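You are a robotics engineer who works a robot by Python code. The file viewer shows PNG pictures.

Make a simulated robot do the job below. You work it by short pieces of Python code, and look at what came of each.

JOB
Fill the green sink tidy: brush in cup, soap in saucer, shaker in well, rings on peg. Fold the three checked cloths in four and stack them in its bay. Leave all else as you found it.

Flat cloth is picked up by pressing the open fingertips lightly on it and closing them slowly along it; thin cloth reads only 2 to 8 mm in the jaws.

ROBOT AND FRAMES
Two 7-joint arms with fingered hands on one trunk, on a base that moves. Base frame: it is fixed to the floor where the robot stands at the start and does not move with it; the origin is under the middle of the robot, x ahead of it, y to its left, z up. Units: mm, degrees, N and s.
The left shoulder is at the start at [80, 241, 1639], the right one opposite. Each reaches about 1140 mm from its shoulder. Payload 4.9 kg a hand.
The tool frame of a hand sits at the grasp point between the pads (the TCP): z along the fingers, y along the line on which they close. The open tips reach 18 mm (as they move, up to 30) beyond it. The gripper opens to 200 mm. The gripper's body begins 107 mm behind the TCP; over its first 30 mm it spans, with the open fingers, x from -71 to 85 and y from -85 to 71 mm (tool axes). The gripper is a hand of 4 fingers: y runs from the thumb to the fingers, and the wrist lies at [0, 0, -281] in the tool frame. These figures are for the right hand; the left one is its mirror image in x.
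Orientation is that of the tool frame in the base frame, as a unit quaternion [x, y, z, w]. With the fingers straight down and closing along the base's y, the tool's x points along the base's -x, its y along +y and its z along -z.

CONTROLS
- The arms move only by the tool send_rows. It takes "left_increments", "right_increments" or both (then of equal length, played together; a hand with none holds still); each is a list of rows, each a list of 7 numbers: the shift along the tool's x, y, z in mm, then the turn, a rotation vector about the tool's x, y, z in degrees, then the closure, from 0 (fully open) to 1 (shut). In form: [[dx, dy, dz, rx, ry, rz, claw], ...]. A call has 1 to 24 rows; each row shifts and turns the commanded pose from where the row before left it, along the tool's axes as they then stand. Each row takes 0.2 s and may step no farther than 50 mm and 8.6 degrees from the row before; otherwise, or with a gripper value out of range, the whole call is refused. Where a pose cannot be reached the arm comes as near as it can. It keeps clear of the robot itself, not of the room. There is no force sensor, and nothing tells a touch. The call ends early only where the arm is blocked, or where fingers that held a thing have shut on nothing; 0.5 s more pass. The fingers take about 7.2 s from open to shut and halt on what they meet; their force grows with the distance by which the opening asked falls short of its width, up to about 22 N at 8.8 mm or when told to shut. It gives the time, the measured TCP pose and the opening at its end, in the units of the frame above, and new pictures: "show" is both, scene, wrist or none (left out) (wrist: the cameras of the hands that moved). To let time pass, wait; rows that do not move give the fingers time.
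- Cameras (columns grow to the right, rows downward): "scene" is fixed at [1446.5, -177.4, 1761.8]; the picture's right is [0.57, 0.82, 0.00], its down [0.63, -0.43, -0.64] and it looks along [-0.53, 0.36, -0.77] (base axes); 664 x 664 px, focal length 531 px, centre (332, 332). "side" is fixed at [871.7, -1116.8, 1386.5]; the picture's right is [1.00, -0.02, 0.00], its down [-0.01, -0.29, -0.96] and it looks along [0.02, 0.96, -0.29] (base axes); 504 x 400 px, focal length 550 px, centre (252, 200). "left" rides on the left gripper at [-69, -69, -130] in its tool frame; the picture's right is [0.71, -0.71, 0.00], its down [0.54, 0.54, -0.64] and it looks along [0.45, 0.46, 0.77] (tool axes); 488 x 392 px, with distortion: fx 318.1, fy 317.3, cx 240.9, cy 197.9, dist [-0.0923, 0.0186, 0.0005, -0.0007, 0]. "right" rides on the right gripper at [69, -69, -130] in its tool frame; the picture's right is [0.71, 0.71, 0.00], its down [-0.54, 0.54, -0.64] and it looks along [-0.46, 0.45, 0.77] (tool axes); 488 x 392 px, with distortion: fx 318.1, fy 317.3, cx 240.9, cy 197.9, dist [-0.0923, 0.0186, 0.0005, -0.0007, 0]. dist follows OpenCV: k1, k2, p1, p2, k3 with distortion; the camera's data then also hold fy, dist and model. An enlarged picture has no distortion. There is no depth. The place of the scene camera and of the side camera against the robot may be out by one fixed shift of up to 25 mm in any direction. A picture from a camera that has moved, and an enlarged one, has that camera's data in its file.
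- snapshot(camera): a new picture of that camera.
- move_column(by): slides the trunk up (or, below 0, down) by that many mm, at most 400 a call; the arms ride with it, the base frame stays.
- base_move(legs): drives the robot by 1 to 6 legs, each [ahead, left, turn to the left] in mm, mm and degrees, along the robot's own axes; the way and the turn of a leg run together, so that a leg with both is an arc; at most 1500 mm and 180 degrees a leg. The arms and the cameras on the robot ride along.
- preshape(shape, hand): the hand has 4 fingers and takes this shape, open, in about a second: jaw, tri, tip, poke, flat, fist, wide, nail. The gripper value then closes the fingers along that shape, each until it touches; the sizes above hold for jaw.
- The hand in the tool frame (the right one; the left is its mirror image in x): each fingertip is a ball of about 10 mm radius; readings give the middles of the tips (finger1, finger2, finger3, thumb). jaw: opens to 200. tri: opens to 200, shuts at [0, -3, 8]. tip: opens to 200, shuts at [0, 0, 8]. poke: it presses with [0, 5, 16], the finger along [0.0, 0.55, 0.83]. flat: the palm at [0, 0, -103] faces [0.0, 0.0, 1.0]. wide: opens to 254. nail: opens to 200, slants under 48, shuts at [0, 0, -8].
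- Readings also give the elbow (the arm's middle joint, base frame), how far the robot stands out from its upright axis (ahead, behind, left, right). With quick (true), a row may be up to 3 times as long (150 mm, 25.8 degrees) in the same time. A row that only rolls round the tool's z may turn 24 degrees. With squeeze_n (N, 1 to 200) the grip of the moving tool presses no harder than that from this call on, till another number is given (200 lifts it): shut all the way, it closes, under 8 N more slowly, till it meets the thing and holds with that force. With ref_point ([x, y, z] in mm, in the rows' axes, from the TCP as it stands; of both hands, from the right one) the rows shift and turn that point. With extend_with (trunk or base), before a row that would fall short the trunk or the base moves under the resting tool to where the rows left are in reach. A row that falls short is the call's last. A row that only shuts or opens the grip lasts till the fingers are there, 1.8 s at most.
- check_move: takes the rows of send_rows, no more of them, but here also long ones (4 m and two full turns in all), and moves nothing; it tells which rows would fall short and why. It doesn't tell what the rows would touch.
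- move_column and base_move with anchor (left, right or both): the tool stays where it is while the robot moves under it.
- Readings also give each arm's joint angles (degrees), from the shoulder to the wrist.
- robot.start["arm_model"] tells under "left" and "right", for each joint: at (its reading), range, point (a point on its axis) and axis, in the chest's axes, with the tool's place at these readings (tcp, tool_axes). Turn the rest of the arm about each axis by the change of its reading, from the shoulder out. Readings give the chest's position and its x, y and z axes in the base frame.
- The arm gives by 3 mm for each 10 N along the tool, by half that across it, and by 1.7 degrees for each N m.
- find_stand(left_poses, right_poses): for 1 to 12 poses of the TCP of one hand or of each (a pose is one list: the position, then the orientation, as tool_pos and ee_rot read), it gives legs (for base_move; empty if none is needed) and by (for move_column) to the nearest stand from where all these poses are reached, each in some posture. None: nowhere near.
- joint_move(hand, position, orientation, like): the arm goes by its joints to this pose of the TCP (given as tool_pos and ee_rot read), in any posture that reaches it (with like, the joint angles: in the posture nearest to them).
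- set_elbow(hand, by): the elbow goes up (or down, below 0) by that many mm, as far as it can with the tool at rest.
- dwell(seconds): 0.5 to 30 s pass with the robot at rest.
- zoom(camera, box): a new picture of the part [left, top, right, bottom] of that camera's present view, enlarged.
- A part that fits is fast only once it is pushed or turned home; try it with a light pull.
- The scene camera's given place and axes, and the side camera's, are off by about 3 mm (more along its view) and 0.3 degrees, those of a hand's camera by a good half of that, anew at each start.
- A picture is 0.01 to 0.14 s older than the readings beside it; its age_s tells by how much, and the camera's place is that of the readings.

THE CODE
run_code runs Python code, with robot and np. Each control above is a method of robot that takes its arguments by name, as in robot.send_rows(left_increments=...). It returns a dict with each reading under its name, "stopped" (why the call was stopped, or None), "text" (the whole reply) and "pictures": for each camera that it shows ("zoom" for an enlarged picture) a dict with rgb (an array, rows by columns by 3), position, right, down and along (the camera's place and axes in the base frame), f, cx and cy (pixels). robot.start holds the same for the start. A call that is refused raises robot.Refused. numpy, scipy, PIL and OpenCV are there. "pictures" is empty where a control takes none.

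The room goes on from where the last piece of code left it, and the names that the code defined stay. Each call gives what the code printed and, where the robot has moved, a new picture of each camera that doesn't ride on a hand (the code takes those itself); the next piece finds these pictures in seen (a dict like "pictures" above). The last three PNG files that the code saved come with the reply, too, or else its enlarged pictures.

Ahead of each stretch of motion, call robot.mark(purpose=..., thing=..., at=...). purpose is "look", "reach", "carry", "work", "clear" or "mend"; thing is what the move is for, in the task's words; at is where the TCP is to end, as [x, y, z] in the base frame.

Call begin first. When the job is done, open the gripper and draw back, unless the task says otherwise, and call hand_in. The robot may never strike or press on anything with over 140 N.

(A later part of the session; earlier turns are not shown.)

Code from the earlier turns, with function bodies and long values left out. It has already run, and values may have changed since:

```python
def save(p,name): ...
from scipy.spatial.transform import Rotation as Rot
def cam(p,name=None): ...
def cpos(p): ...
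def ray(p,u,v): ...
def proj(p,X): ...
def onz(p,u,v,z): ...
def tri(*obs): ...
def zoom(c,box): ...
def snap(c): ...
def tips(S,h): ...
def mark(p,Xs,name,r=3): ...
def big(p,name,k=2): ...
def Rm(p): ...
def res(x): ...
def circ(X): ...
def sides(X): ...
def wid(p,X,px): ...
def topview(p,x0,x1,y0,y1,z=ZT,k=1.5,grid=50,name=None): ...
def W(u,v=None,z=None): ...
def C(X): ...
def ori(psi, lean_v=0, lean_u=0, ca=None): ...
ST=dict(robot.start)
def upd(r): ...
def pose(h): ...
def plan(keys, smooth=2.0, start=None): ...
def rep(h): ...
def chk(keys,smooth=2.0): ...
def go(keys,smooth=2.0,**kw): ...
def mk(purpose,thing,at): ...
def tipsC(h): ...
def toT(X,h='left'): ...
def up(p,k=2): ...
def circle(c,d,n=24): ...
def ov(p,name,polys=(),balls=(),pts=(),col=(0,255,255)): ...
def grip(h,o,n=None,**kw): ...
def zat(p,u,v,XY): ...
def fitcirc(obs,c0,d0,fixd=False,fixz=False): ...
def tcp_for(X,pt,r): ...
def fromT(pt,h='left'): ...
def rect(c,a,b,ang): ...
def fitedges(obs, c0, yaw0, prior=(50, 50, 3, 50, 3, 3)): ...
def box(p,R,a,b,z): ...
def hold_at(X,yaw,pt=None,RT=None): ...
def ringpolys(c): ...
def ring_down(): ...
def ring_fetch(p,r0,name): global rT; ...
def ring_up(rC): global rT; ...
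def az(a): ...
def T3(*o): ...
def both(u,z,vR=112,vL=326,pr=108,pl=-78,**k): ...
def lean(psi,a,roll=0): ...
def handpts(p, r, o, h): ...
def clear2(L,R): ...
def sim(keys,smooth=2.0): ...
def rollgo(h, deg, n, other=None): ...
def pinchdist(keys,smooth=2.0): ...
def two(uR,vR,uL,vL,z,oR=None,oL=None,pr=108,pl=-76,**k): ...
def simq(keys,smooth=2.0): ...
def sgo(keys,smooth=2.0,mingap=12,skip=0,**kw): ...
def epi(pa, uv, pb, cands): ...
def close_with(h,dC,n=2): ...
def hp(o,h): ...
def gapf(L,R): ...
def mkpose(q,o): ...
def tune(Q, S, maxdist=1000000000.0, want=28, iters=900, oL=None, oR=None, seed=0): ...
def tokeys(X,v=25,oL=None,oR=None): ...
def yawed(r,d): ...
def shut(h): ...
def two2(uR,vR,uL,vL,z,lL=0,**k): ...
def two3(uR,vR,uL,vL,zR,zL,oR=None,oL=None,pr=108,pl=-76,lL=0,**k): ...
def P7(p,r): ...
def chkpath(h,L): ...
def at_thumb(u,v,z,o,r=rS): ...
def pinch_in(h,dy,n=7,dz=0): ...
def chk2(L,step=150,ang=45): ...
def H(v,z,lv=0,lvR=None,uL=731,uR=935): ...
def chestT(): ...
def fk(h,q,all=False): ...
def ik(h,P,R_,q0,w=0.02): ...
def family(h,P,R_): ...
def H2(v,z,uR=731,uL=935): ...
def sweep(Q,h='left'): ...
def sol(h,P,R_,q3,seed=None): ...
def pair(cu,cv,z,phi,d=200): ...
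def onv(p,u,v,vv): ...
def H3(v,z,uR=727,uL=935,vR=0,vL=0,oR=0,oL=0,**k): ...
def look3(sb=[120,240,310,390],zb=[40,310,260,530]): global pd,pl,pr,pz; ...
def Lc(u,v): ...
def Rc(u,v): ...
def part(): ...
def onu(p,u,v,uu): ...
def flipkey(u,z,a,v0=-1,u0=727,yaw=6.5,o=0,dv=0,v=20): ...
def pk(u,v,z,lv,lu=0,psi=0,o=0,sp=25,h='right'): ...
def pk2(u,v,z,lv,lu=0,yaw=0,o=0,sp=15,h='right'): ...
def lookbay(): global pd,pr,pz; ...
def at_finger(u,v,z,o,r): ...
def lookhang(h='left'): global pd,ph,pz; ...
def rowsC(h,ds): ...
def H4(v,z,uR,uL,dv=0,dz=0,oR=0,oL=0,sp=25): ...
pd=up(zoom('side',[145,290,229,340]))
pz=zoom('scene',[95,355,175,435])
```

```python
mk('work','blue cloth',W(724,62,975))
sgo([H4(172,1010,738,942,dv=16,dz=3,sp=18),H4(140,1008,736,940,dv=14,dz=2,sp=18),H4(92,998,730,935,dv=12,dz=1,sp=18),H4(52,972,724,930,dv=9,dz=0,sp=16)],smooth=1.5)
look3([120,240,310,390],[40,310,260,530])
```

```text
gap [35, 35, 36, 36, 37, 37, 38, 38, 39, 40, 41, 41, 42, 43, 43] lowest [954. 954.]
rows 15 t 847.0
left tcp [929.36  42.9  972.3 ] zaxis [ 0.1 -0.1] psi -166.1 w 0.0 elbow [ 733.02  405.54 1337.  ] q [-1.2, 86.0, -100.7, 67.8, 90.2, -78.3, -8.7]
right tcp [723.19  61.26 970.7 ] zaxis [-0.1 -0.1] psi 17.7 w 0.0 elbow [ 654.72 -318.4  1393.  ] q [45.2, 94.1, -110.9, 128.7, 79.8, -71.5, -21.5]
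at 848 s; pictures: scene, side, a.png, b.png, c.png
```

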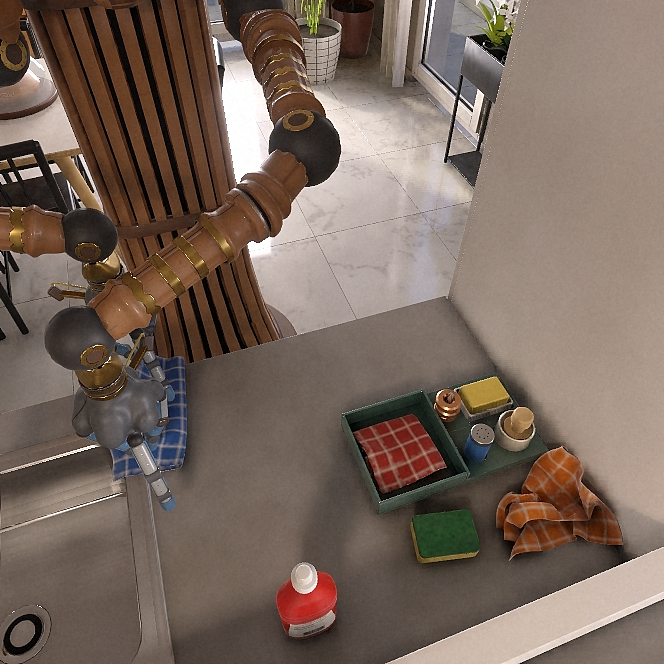

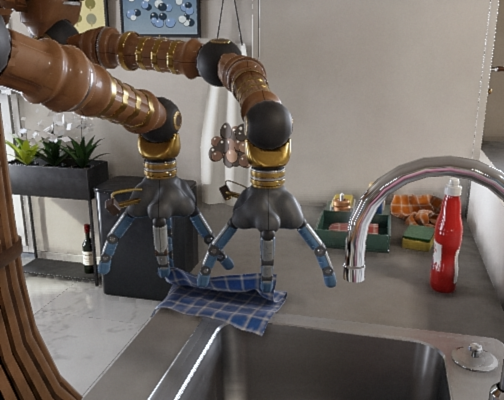

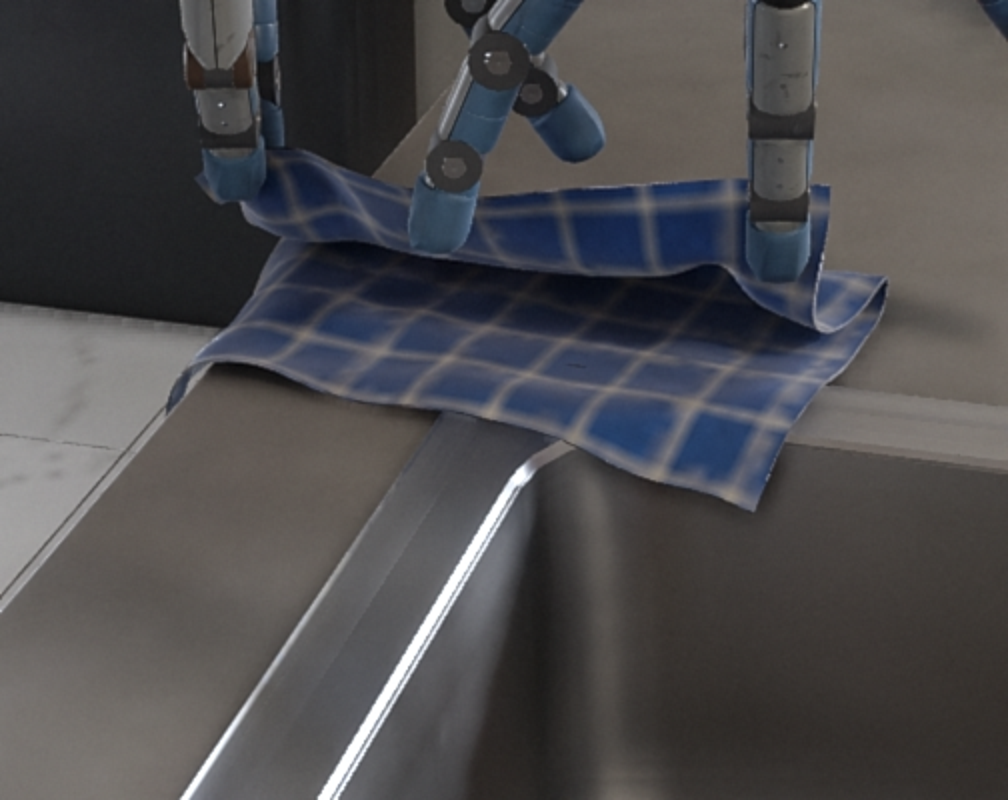

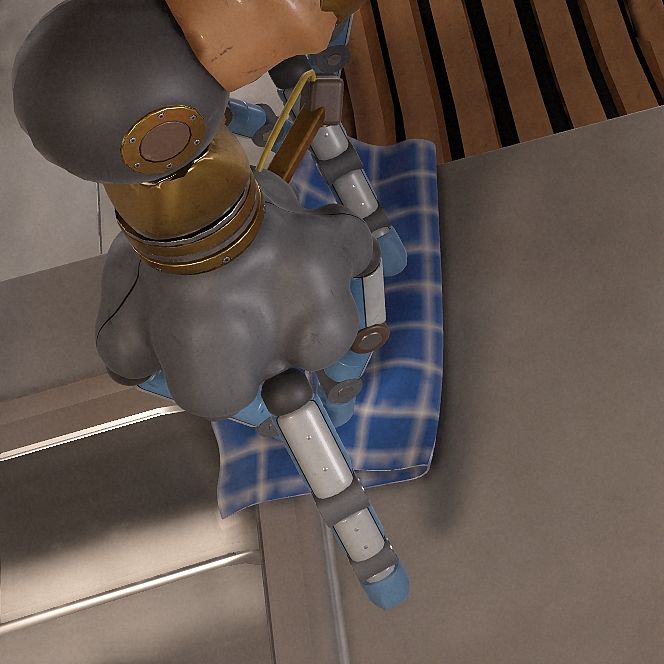

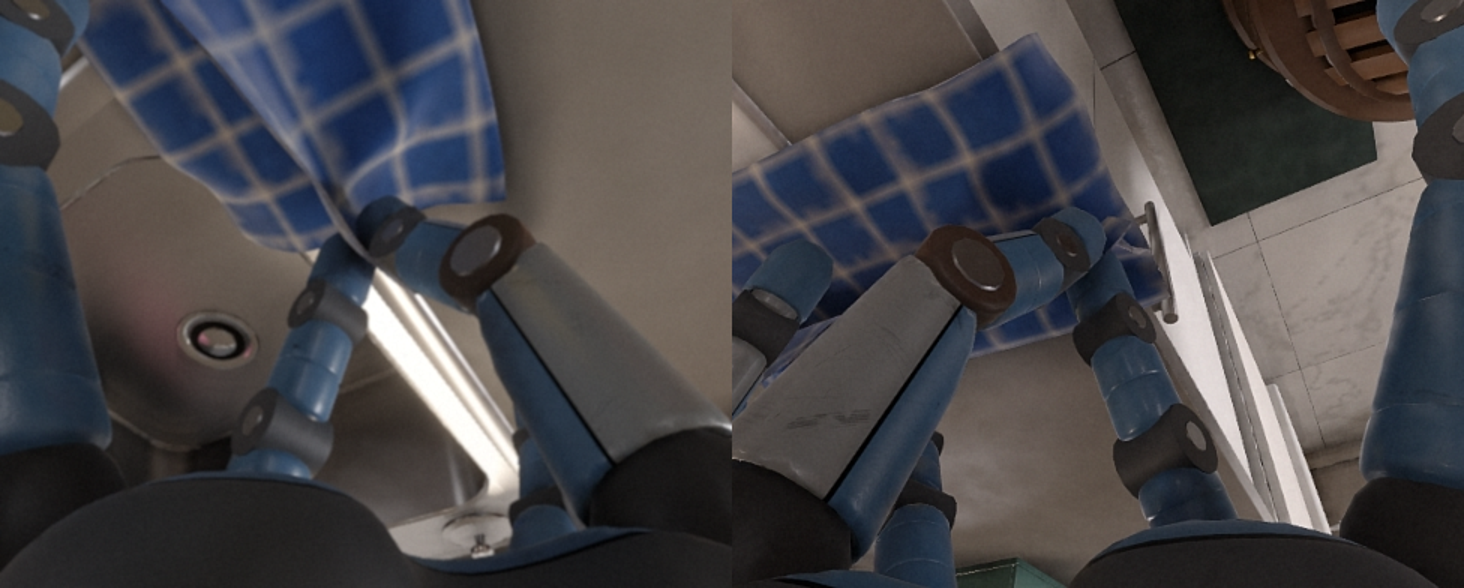

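```python
T3((pd,757,512),(pz,222,519));T3((pd,886,278),(pz,430,465));T3((pd,168,412),Rc(1035,33));T3((pz,435,141),Rc(1165,305))
print(C(onz(*Rc(1035,33),900)),C(onz(*Rc(925,95),915)),C(onz(pd,445,413,914)),C(onz(pd,570,445,915)),C(onz(pd,210,362,918)))
T3((pd,830,186),Lc(408,298))
print(tipsC('left'),tipsC('right'))
```

```text
[938.09 -25.92 897.42] [0.8, 0.8]
[958.36  95.6  925.41] [0.1, 0.1]
[719.42  -1.86 889.89] [1.8, 1.8]
[719.9  134.29 915.4 ] [0.5, 0.5]
[716.01  -3.93 900.  ] [761.86  -6.67 915.  ] [829.73 -18.39 914.  ] [876.78 -30.17 915.  ] [742.59 -11.58 918.  ]
[944.72  53.06 978.03] [0.8, 0.8]
[[ 817.51   15.81  965.67]
 [ 930.39   36.74  959.91]
 [1040.93   69.99  966.53]
 [ 926.81   53.78  961.08]] [[613.98  26.82 964.73]
 [727.39  67.1  960.58]
 [840.65  99.38 965.95]
 [725.42  53.56 961.72]]
at 848 s; pictures: none, as the robot has not moved
```

```python
mk('work','blue cloth',W(718,14,946))
sgo([H4(24,960,721,928,dv=9,dz=0,sp=12),H4(5,946,718,926,dv=9,dz=0,sp=10)],smooth=1.5)
look3([120,260,310,400],[40,310,260,530])
```

```text
gap [43, 44, 44, 44, 44, 45, 45] lowest [928. 928.]
rows 7 t 850.0
left tcp [926.25  -4.21 945.8 ] zaxis [-0.1  0.1] psi -166.1 w 0.0 elbow [ 723.22  353.22 1315.  ] q [-8.0, 83.2, -99.8, 59.4, 89.1, -78.0, -10.0]
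right tcp [718.6   13.86 946.3 ] zaxis [-0.1 -0. ] psi 18.3 w 0.0 elbow [ 623.07 -354.83 1384.  ] q [51.2, 93.2, -114.3, 129.6, 76.4, -69.6, -26.1]
at 851 s; pictures: scene, side, a.png, b.png, c.png
```

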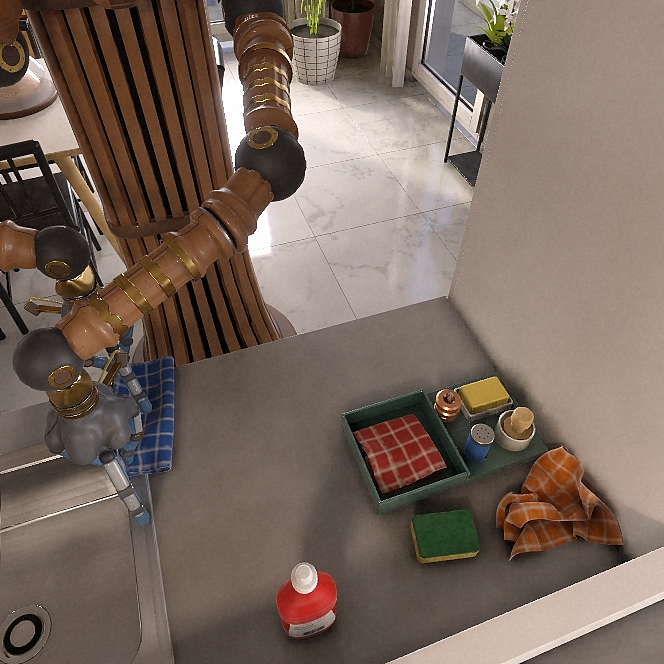

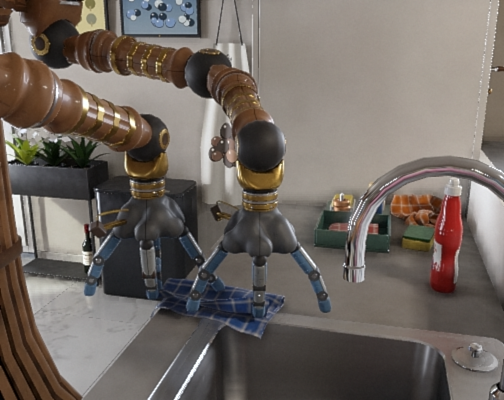

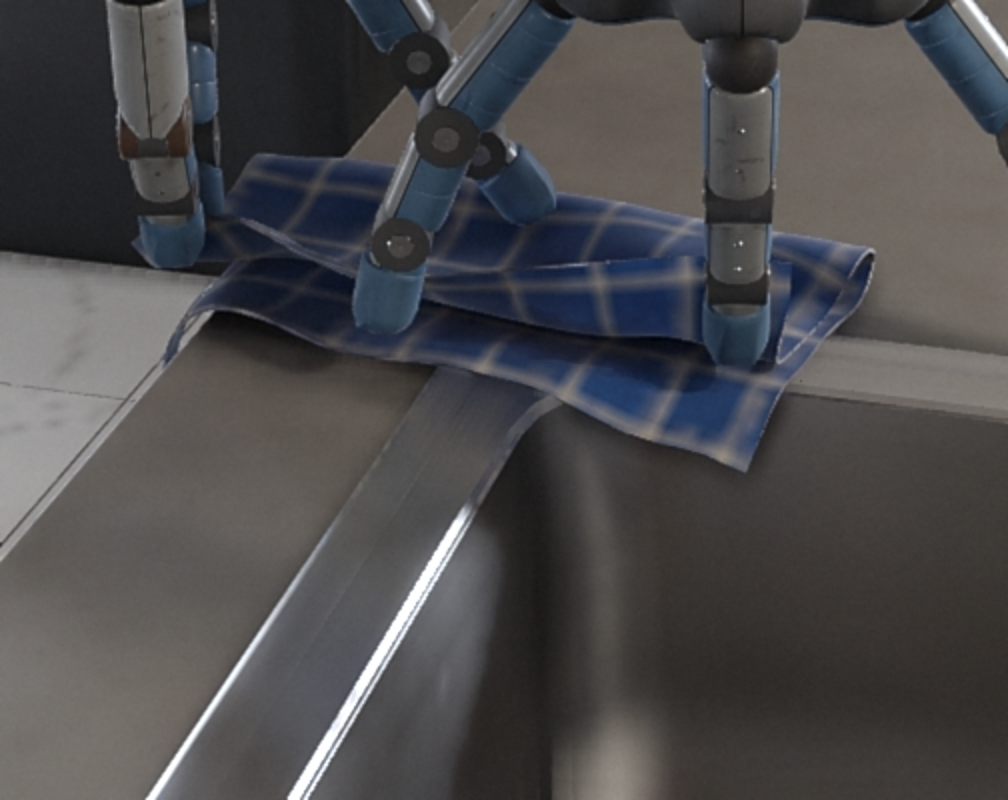

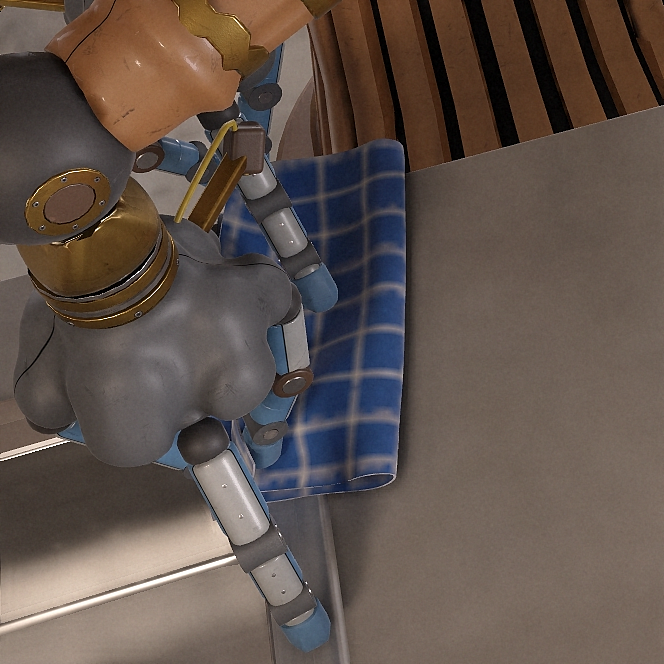

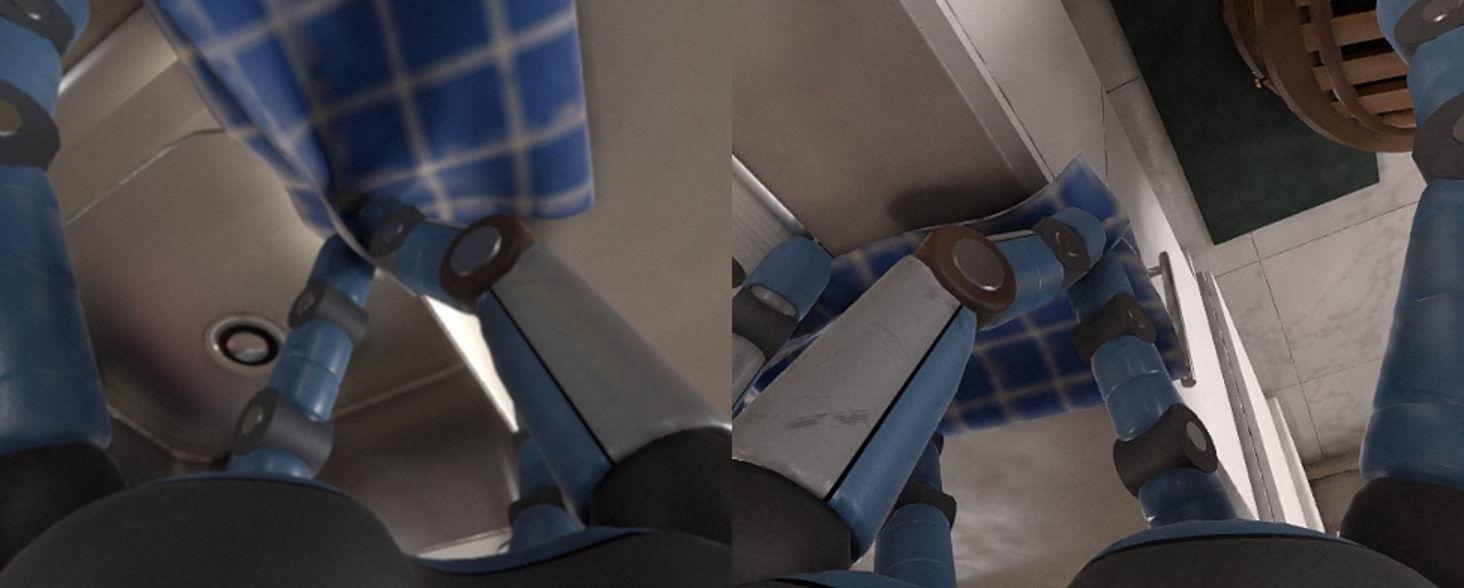

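```python
T3((pd,748,470),(pz,214,530));T3((pd,874,257),(pz,395,478));T3((pd,163,365),Rc(1080,153));T3((pz,403,143),(pd,255,155))
print(C(onz(pd,440,367,914)),C(onz(pd,560,400,915)),C(onz(pd,340,350,913)))
T3((pd,790,265),Lc(408,298));T3((pd,778,362),Lc(455,220))
T3((pd,133,243),Rc(1135,222))
```

```text
[938.93 -31.39 895.51] [2.2, 2.2]
[958.15  75.33 923.18] [0.4, 0.4]
[717.91  -3.15 888.36] [2.1, 2.1]
[709.87 113.86 914.76] [2.8, 2.8]
[829.17 -21.91 914.  ] [874.7  -34.61 915.  ] [792.07 -17.54 913.  ]
[941.36   6.11 951.63] [0.8, 0.8]
[939.98  25.19 909.69] [6.4, 6.4]
[702.61  14.   926.34] [0.2, 0.2]
at 851 s; pictures: none, as the robot has not moved
```

```python
mk('clear','blue cloth',W(928,-32,985))
sgo([dict(H4(-9,941,717,925,dv=9,oR=30,oL=30),n=7),H4(-26,985,712,928,dv=6,oR=34,oL=34,sp=14)],smooth=1.0)
look3([120,260,310,400],[40,310,260,530])
```

```text
gap [45, 27, 27, 27, 27, 26, 26, 27, 29, 31, 33, 35] lowest [924. 924.]
rows 12 t 853.3
left tcp [927.83 -31.74 985.  ] zaxis [-0.1  0.1] psi -166.3 w 35.1 elbow [ 719.78  327.45 1335.  ] q [-11.4, 85.6, -98.3, 55.9, 91.0, -80.5, -10.7]
right tcp [711.6 -19.9 985.4] zaxis [0.1 0.1] psi 17.7 w 33.9 elbow [ 590.31 -383.28 1419.  ] q [56.9, 97.5, -111.1, 133.0, 80.7, -69.5, -29.5]
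at 853 s; pictures: scene, side, a.png, b.png, c.png
```

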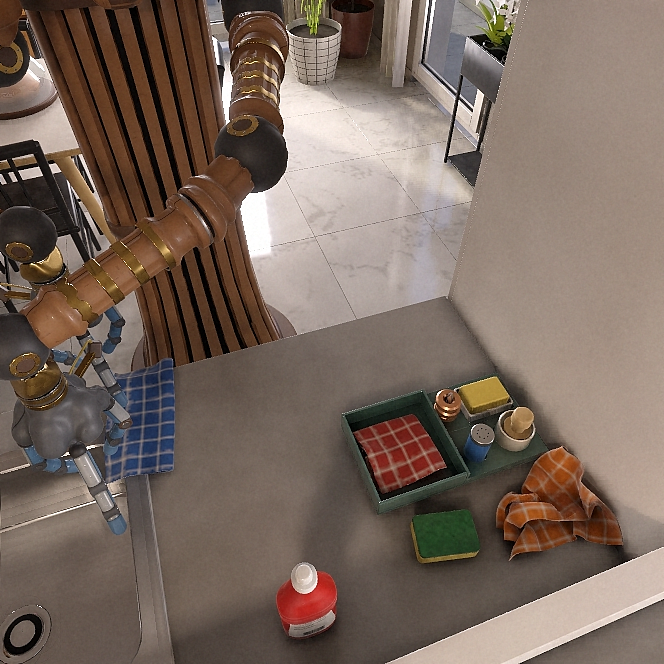

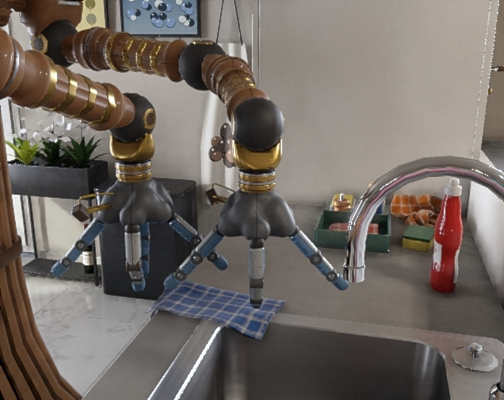

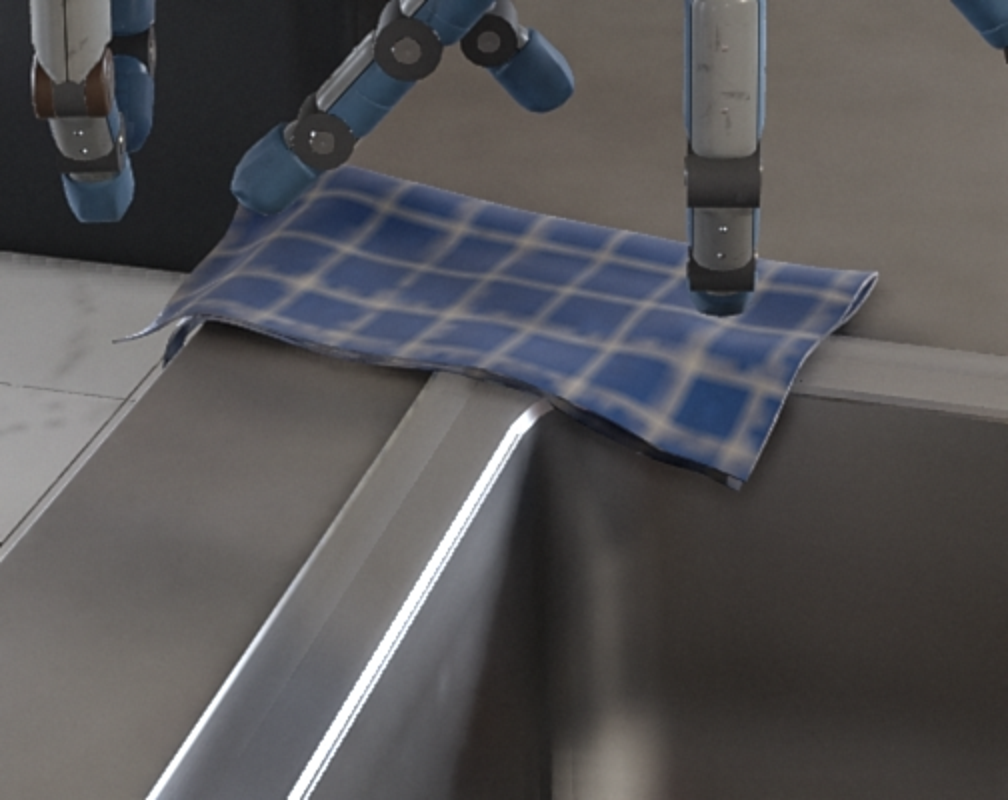

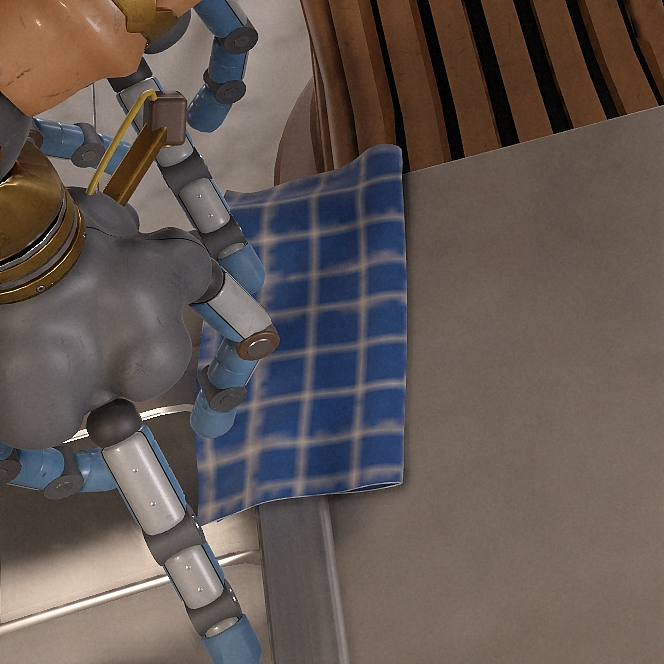

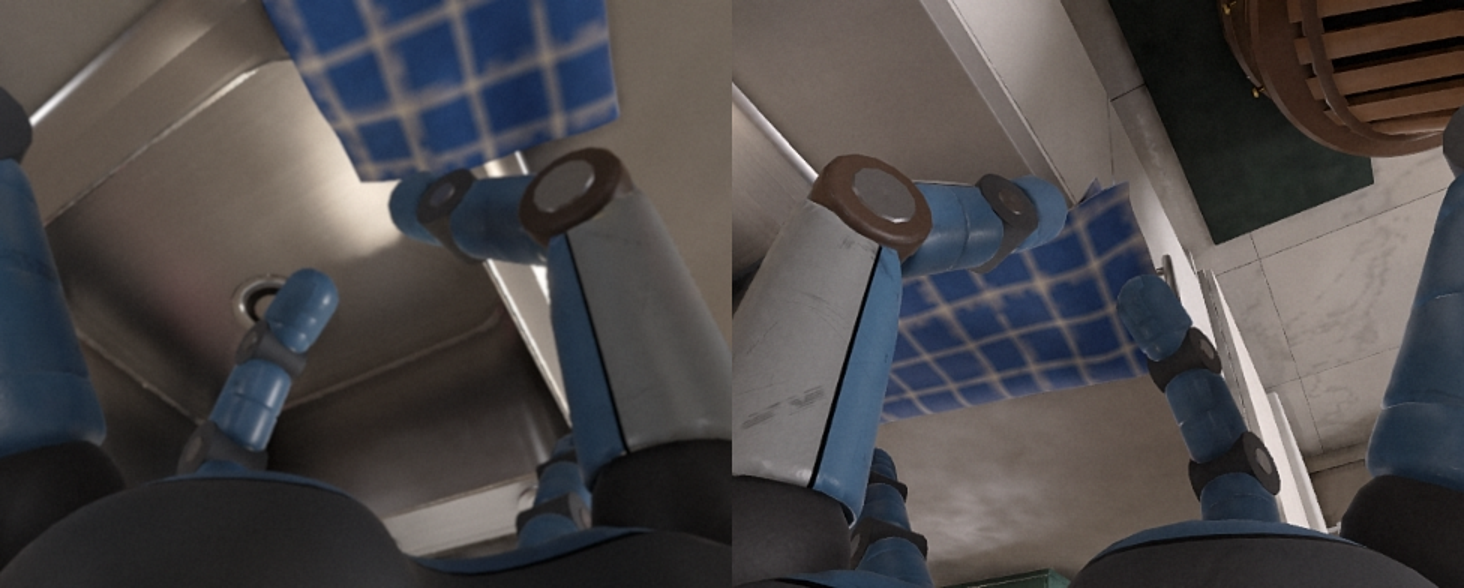

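```python
print(ST['left_fingertips'],ST['right_fingertips'])
T3((pd,115,341),Rc(1128,183));T3((pd,163,365),Rc(1097,178))
print(C(onz(pz,400,148,914)),C(onz(pz,403,484,920)),C(onz(pz,228,191,908)))
```

```text
[[-143.4, -0.1, -10.9], [-0.1, 27.1, 8.4], [143.7, 0.6, -11.7], [0.3, -26.0, 7.8]] [[144.0, -0.2, -10.6], [0.3, 25.7, 7.6], [-145.9, 0.0, -13.5], [0.1, -25.7, 8.2]]
[701.85  -2.13 896.31] [0.1, 0.1]
[718.46  -6.15 889.35] [3.0, 3.0]
[716.47 111.49 914.  ] [962.05  78.6  920.  ] [709.96  -1.19 908.  ]
at 853 s; pictures: none, as the robot has not moved
```

```python
rF=yawed(ori(-90,0,56),-5)
keys=part()
keys[2]['left']=(W(895,25,1068),ori(-110,0,14),54)
keys[3]['left']=(W(745,38,1015),yawed(ori(-90,0,40),-6),62)
keys+=[{'left':at_thumb(676,44,915,66,rF)},{'left':at_thumb(684,43,878,72,rF),'v':25}]
chk2(keys+[{'left':at_thumb(724,40,868,84,rF)}])
o=simq(keys);print(np.round(o[:,0]).astype(int).tolist(),o[:,1:].min(0))
```

```text
[1, 2, 4, 6, 7, 8, 9] every row is in reach
[41, 58, 74, 69, 55, 45, 33, 50, 94, 114, 109, 119, 146, 176, 199, 209, 217, 220] [859.04 968.37]
at 853 s; pictures: scene, side
```

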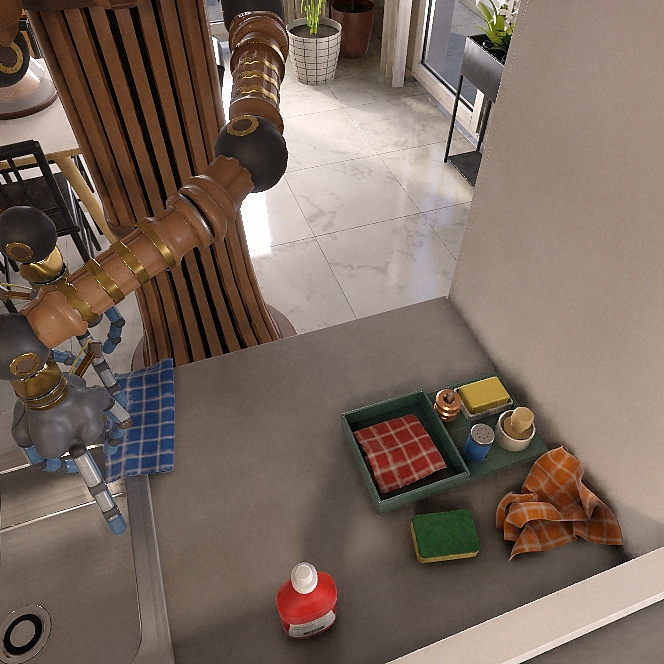

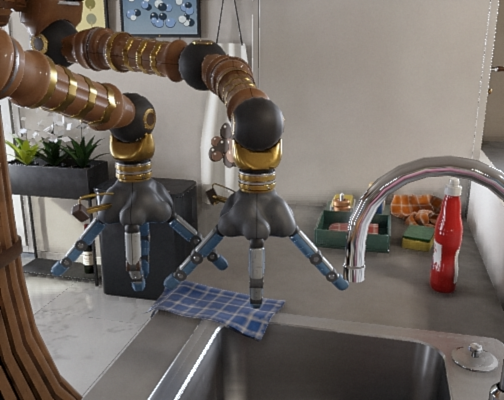

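```python
mk('reach','blue cloth',keys[-1]['left'][0])
sgo(keys)
pd=up(zoom('side',[110,260,250,360]));pz=zoom('scene',[70,320,230,480]);pl=up(snap('left'));save(pd,'a.png');save(pz,'b.png');save(pl,'c.png');print(tipsC('left'))
```

```text
gap [41, 58, 74, 69, 55, 45, 33, 50, 94, 114, 109, 119, 146, 176, 199, 209, 217, 220] lowest [859. 968.]
rows 18 t 857.3
left tcp [702.66  40.13 919.7 ] zaxis [55.4 -4. ] psi -94.1 w 72.9 elbow [ 712.64  319.32 1299.  ] q [-13.7, 83.5, -128.7, 118.4, 25.9, -103.3, 141.2]
right tcp [ 821.12 -300.   1039.1 ] zaxis [-0.2 40. ] psi 4.0 w 62.8 elbow [ 410.64 -473.87 1327.  ] q [83.2, 84.8, -98.9, 86.2, 125.7, -79.5, -94.7]
[[ 682.13 -102.05  926.61]
 [ 735.1    37.41  953.17]
 [ 704.89  184.15  925.95]
 [ 683.61   41.51  877.76]]
at 857 s; pictures: scene, side, a.png, b.png, c.png
```

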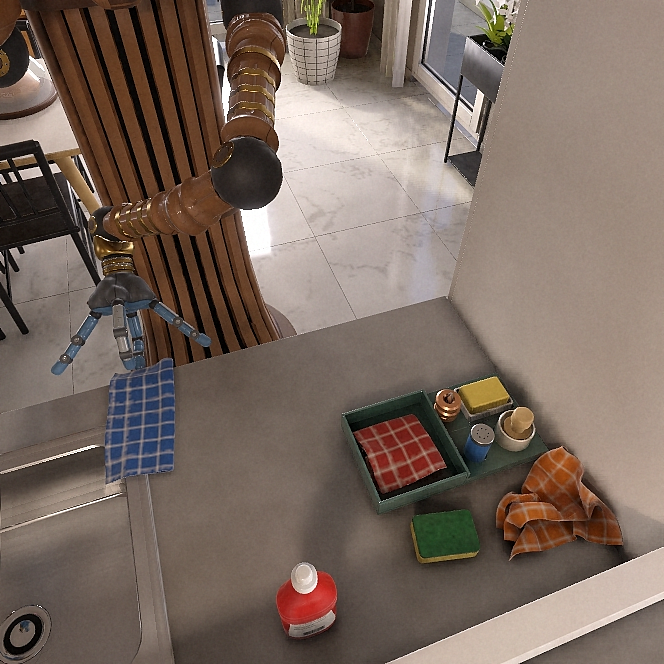

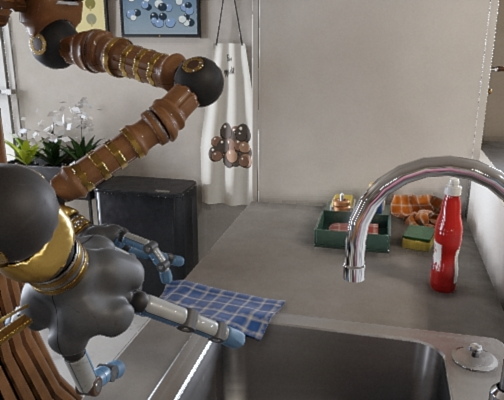

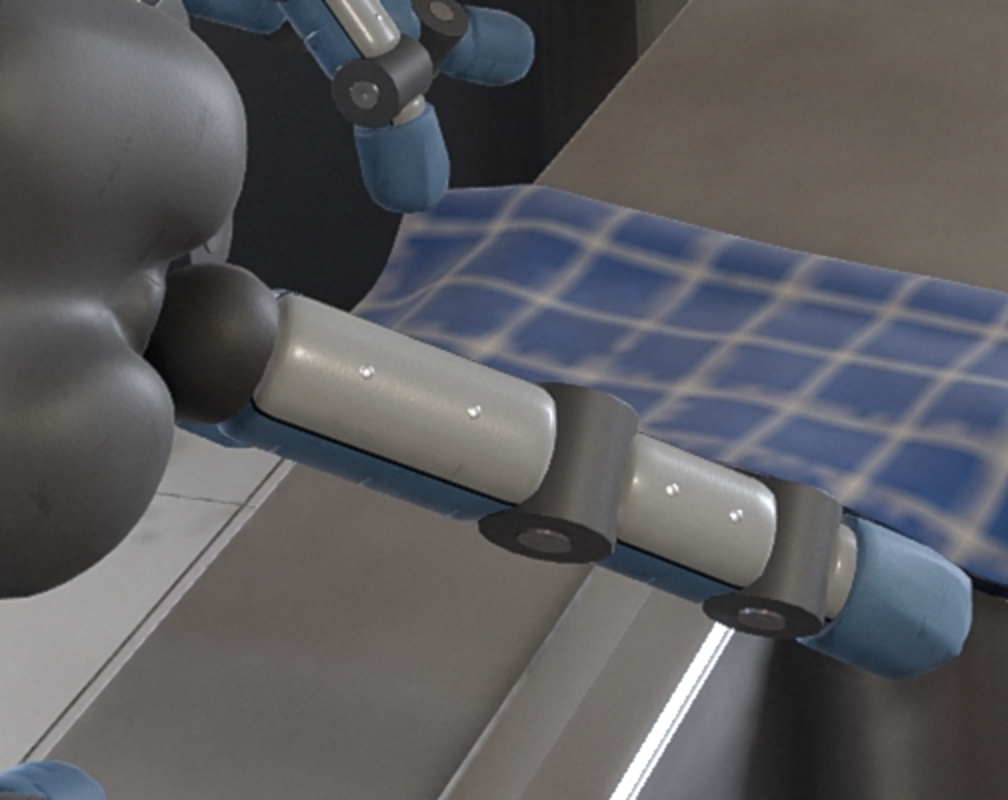

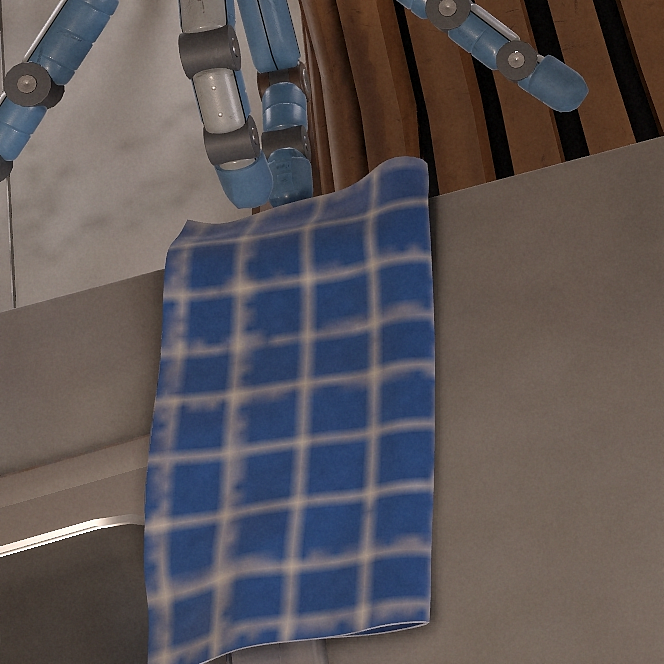

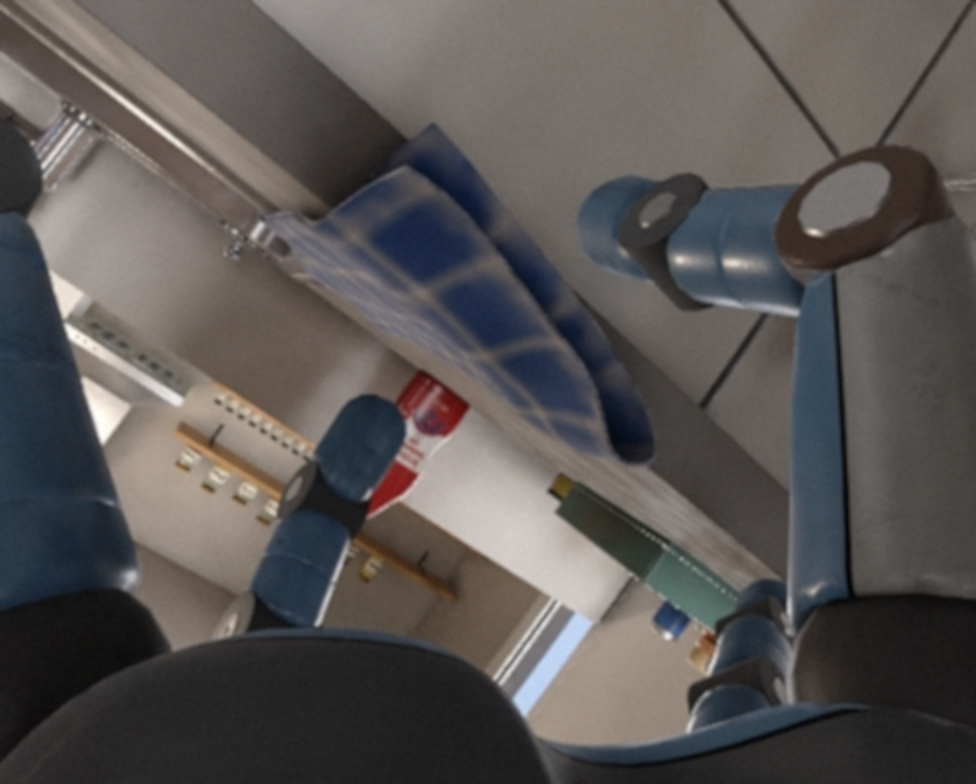

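```python
for p in [(435,124),(470,170),(500,205),(545,262),(580,300),(620,355),(650,420)]:
    print(p,onu(pl,*p,720),onu(pl,*p,728))
print()
for p in [(407,166),(450,200),(490,240),(550,315),(595,385),(612,445)]:
    print(p,onu(pl,*p,708),onu(pl,*p,716))
T3((pl,407,166),(pz,189,220))
epi(pl,(550,315),pz,[(250,222),(290,205),(320,197),(360,180)])
epi(pl,(490,240),pz,[(210,224),(250,218),(290,205),(320,197),(360,180)])
```

```text
(435, 124) [720.    -3.38 875.93] [728.    -2.74 873.08]
(470, 170) [720.    11.28 878.73] [728.    12.61 876.01]
(500, 205) [720.    23.71 880.27] [728.    25.63 877.63]
(545, 262) [720.    44.31 883.63] [728.    47.21 881.15]
(580, 300) [720.    60.33 884.94] [728.    63.99 882.52]
(620, 355) [720.    82.39 889.19] [728.    87.1  886.97]
(650, 420) [720.   105.65 898.44] [728.   111.46 896.66]

(407, 166) [708.    -3.42 892.77] [716.    -2.73 890.56]
(450, 200) [708.     9.88 892.02] [716.    11.24 889.78]
(490, 240) [708.    24.26 892.9 ] [716.    26.37 890.7 ]
(550, 315) [708.    50.21 897.35] [716.    53.63 895.37]
(595, 385) [708.    74.35 903.97] [716.    79.01 902.33]
(612, 445) [708.    90.93 914.3 ] [716.    96.44 913.19]
[698.7   -4.17 895.32] [0.0, 0.0]
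0.0 [707.41  49.98 897.5 ] [303.45 201.41]
0.0 [705.71  23.63 893.53] [250. 218.]
at 857 s; pictures: none, as the robot has not moved
```

```python
T3((pl,435,124),Rc(1097,178))
pr2=up(snap('right'));save(pr2,'a.png')
pq=zoom('left',[180,40,350,250]);save(pq,'b.png')
ov(pl,'c.png',polys=[np.array([W(736,v,911) for v in np.linspace(-150,300,30)]),np.array([W(736,v,879) for v in np.linspace(-150,300,30)])],balls=list(tips(ST,'left')))
```

```text
[718.75  -3.18 876.52] [0.3, 0.3]
at 857 s; pictures: a.png, b.png, c.png
```

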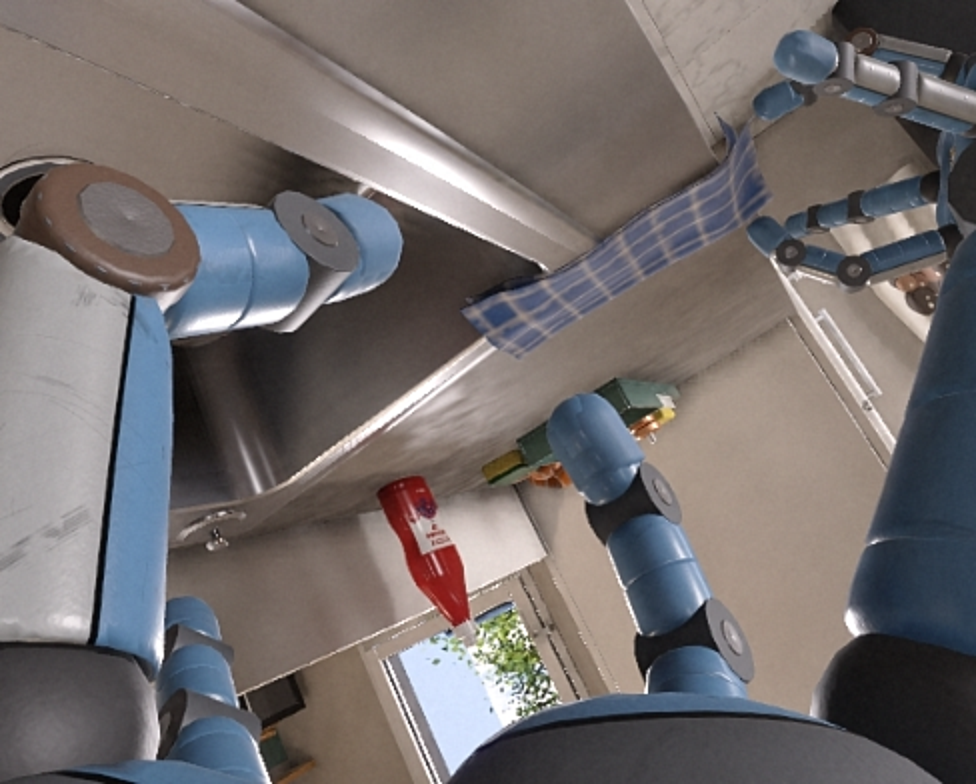

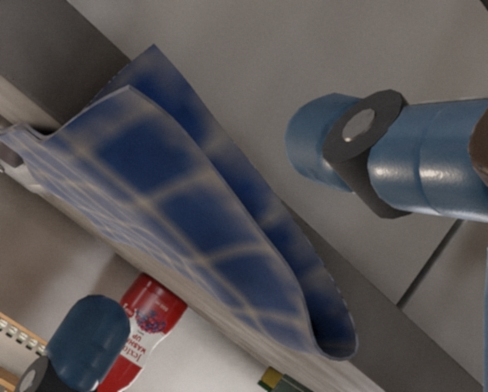

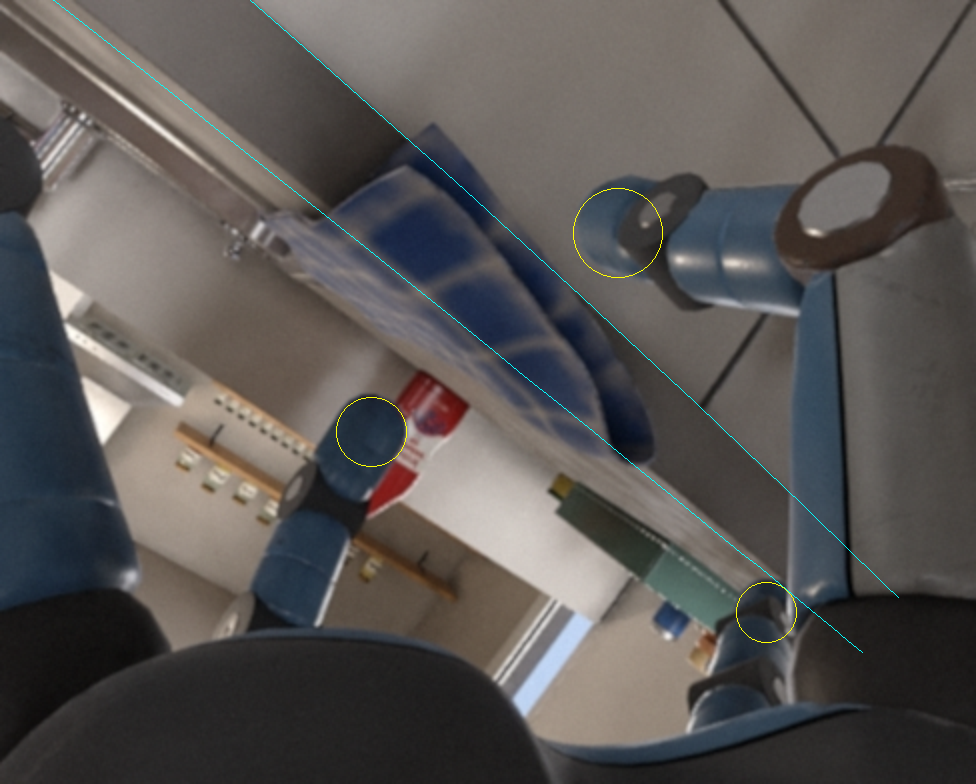

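```python
def lowest_idle(keys,h='left',smooth=1.0):
    rows,_,_=plan(keys,smooth);p,r=pose(h);out=[]
    for w in rows[h]:
        p=p+r.apply(w[:3]);r=r*Rot.from_rotvec(np.radians(w[3:6]));o=200*(1-w[6])
        pts=C(p+r.apply([[-145,0,-11],[145,0,-11],[0,-(o/2+9.5),7.7],[0,o/2+9.5,8.4]]))
        d=[np.hypot(max(736-q[0],0),max(q[2]-911,879-q[2],0))-10 for q in pts];out.append(d)
    return np.round(np.array(out).min(0),1)
keys=[{'left':at_thumb(700,42,865,92,rF),'v':12},{'left':at_thumb(727,41,865,98,rF),'v':12},{'left':at_thumb(725,41,874,88,rF),'v':8},{'left':at_thumb(716,41,880,80,rF),'v':8},{'left':at_thumb(710,41,888,68,rF),'v':8}]
print(lowest_idle(keys))
mk('reach','blue cloth',keys[-1]['left'][0])
go(keys,smooth=1.0)
pl=up(snap('left'));save(pl,'c.png');pr=zoom('right',[320,20,440,160]);save(pr,'b.png');print(tipsC('left'))
```

```text
[ 4.7  1.2  2.  33.2]
rows 13 t 860.4
left tcp [727.77  39.51 928.7 ] zaxis [55.9 -4.1] psi -95.3 w 67.9 elbow [ 717.07  329.83 1314.  ] q [-12.2, 85.5, -128.7, 117.6, 25.8, -100.7, 139.2]
[[ 704.6  -104.03  935.63]
 [ 758.27   37.63  960.12]
 [ 728.99  186.65  936.63]
 [ 710.36   41.57  887.25]]
at 860 s; pictures: scene, side, c.png, b.png
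```

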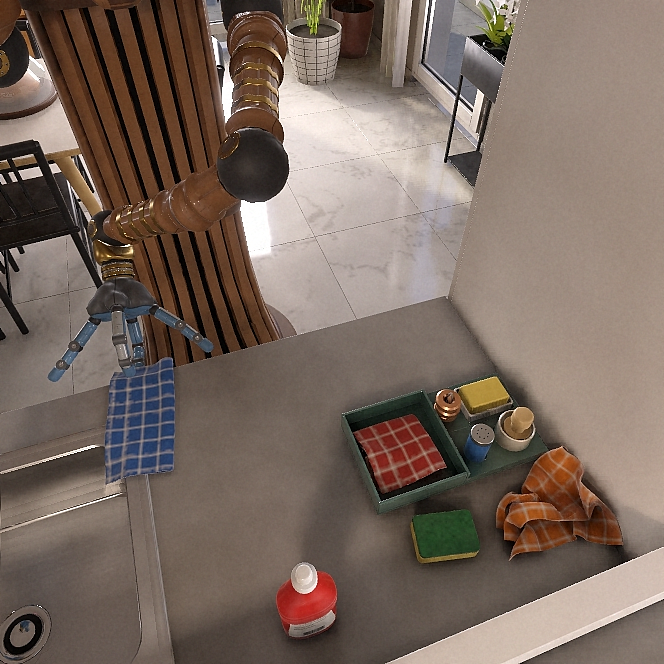

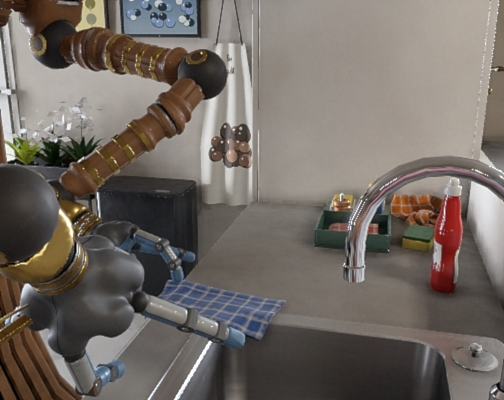

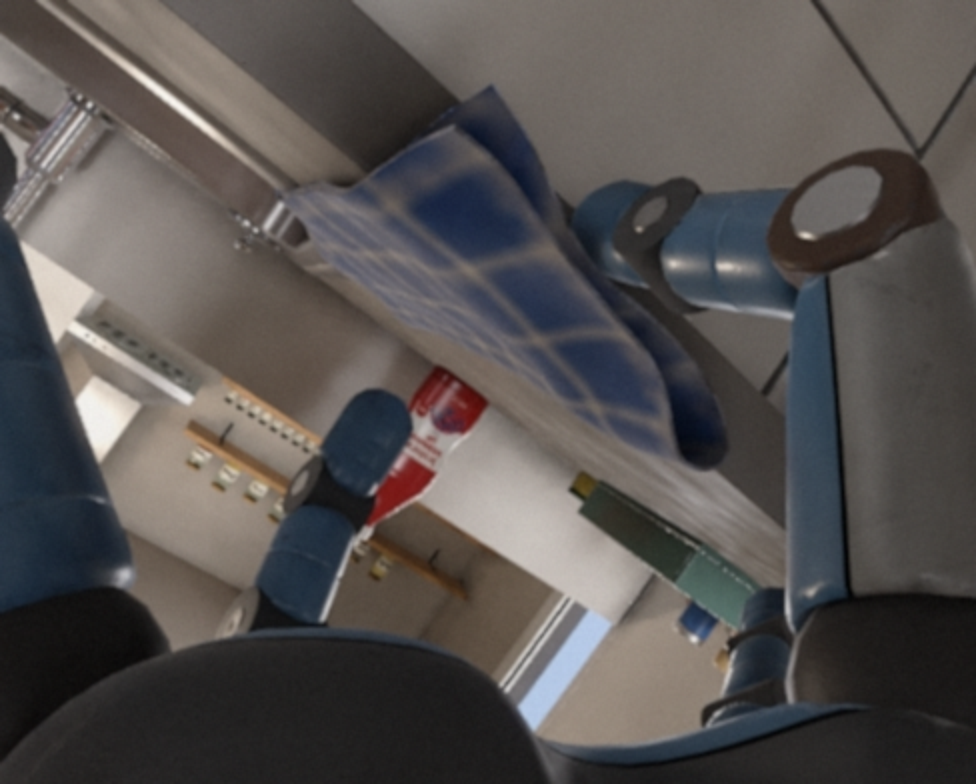

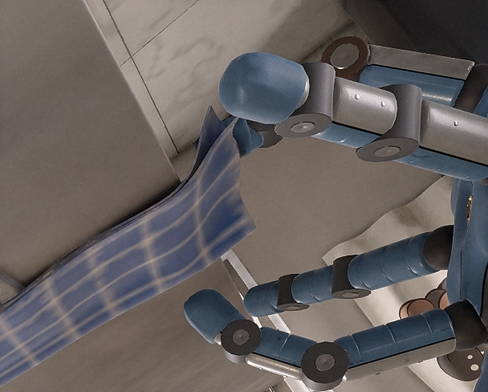

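```python
keys=[{'left':at_thumb(715,41,896,58,rF),'v':6},{'left':at_thumb(716,41,906,48,rF),'v':6},{'left':at_thumb(714,41,916,38,rF),'v':6}]
print(lowest_idle(keys))
mk('reach','blue cloth',keys[-1]['left'][0])
go(keys,smooth=1.0)
pl=up(snap('left'));save(pl,'c.png');pr=zoom('right',[320,20,440,160]);save(pr,'b.png');print(tipsC('left'))
```

```text
[28.2 15.4  9.6 37.6]
rows 7 t 862.4
left tcp [723.71  40.39 943.9 ] zaxis [55.9 -4.2] psi -95.2 w 40.2 elbow [ 719.    330.35 1323.  ] q [-12.0, 86.7, -127.7, 119.4, 26.9, -101.6, 139.2]
[[704.89 -98.69 948.55]
 [739.7   39.25 959.05]
 [726.99 184.26 950.01]
 [713.24  41.84 919.68]]
at 863 s; pictures: scene, side, c.png, b.png
```

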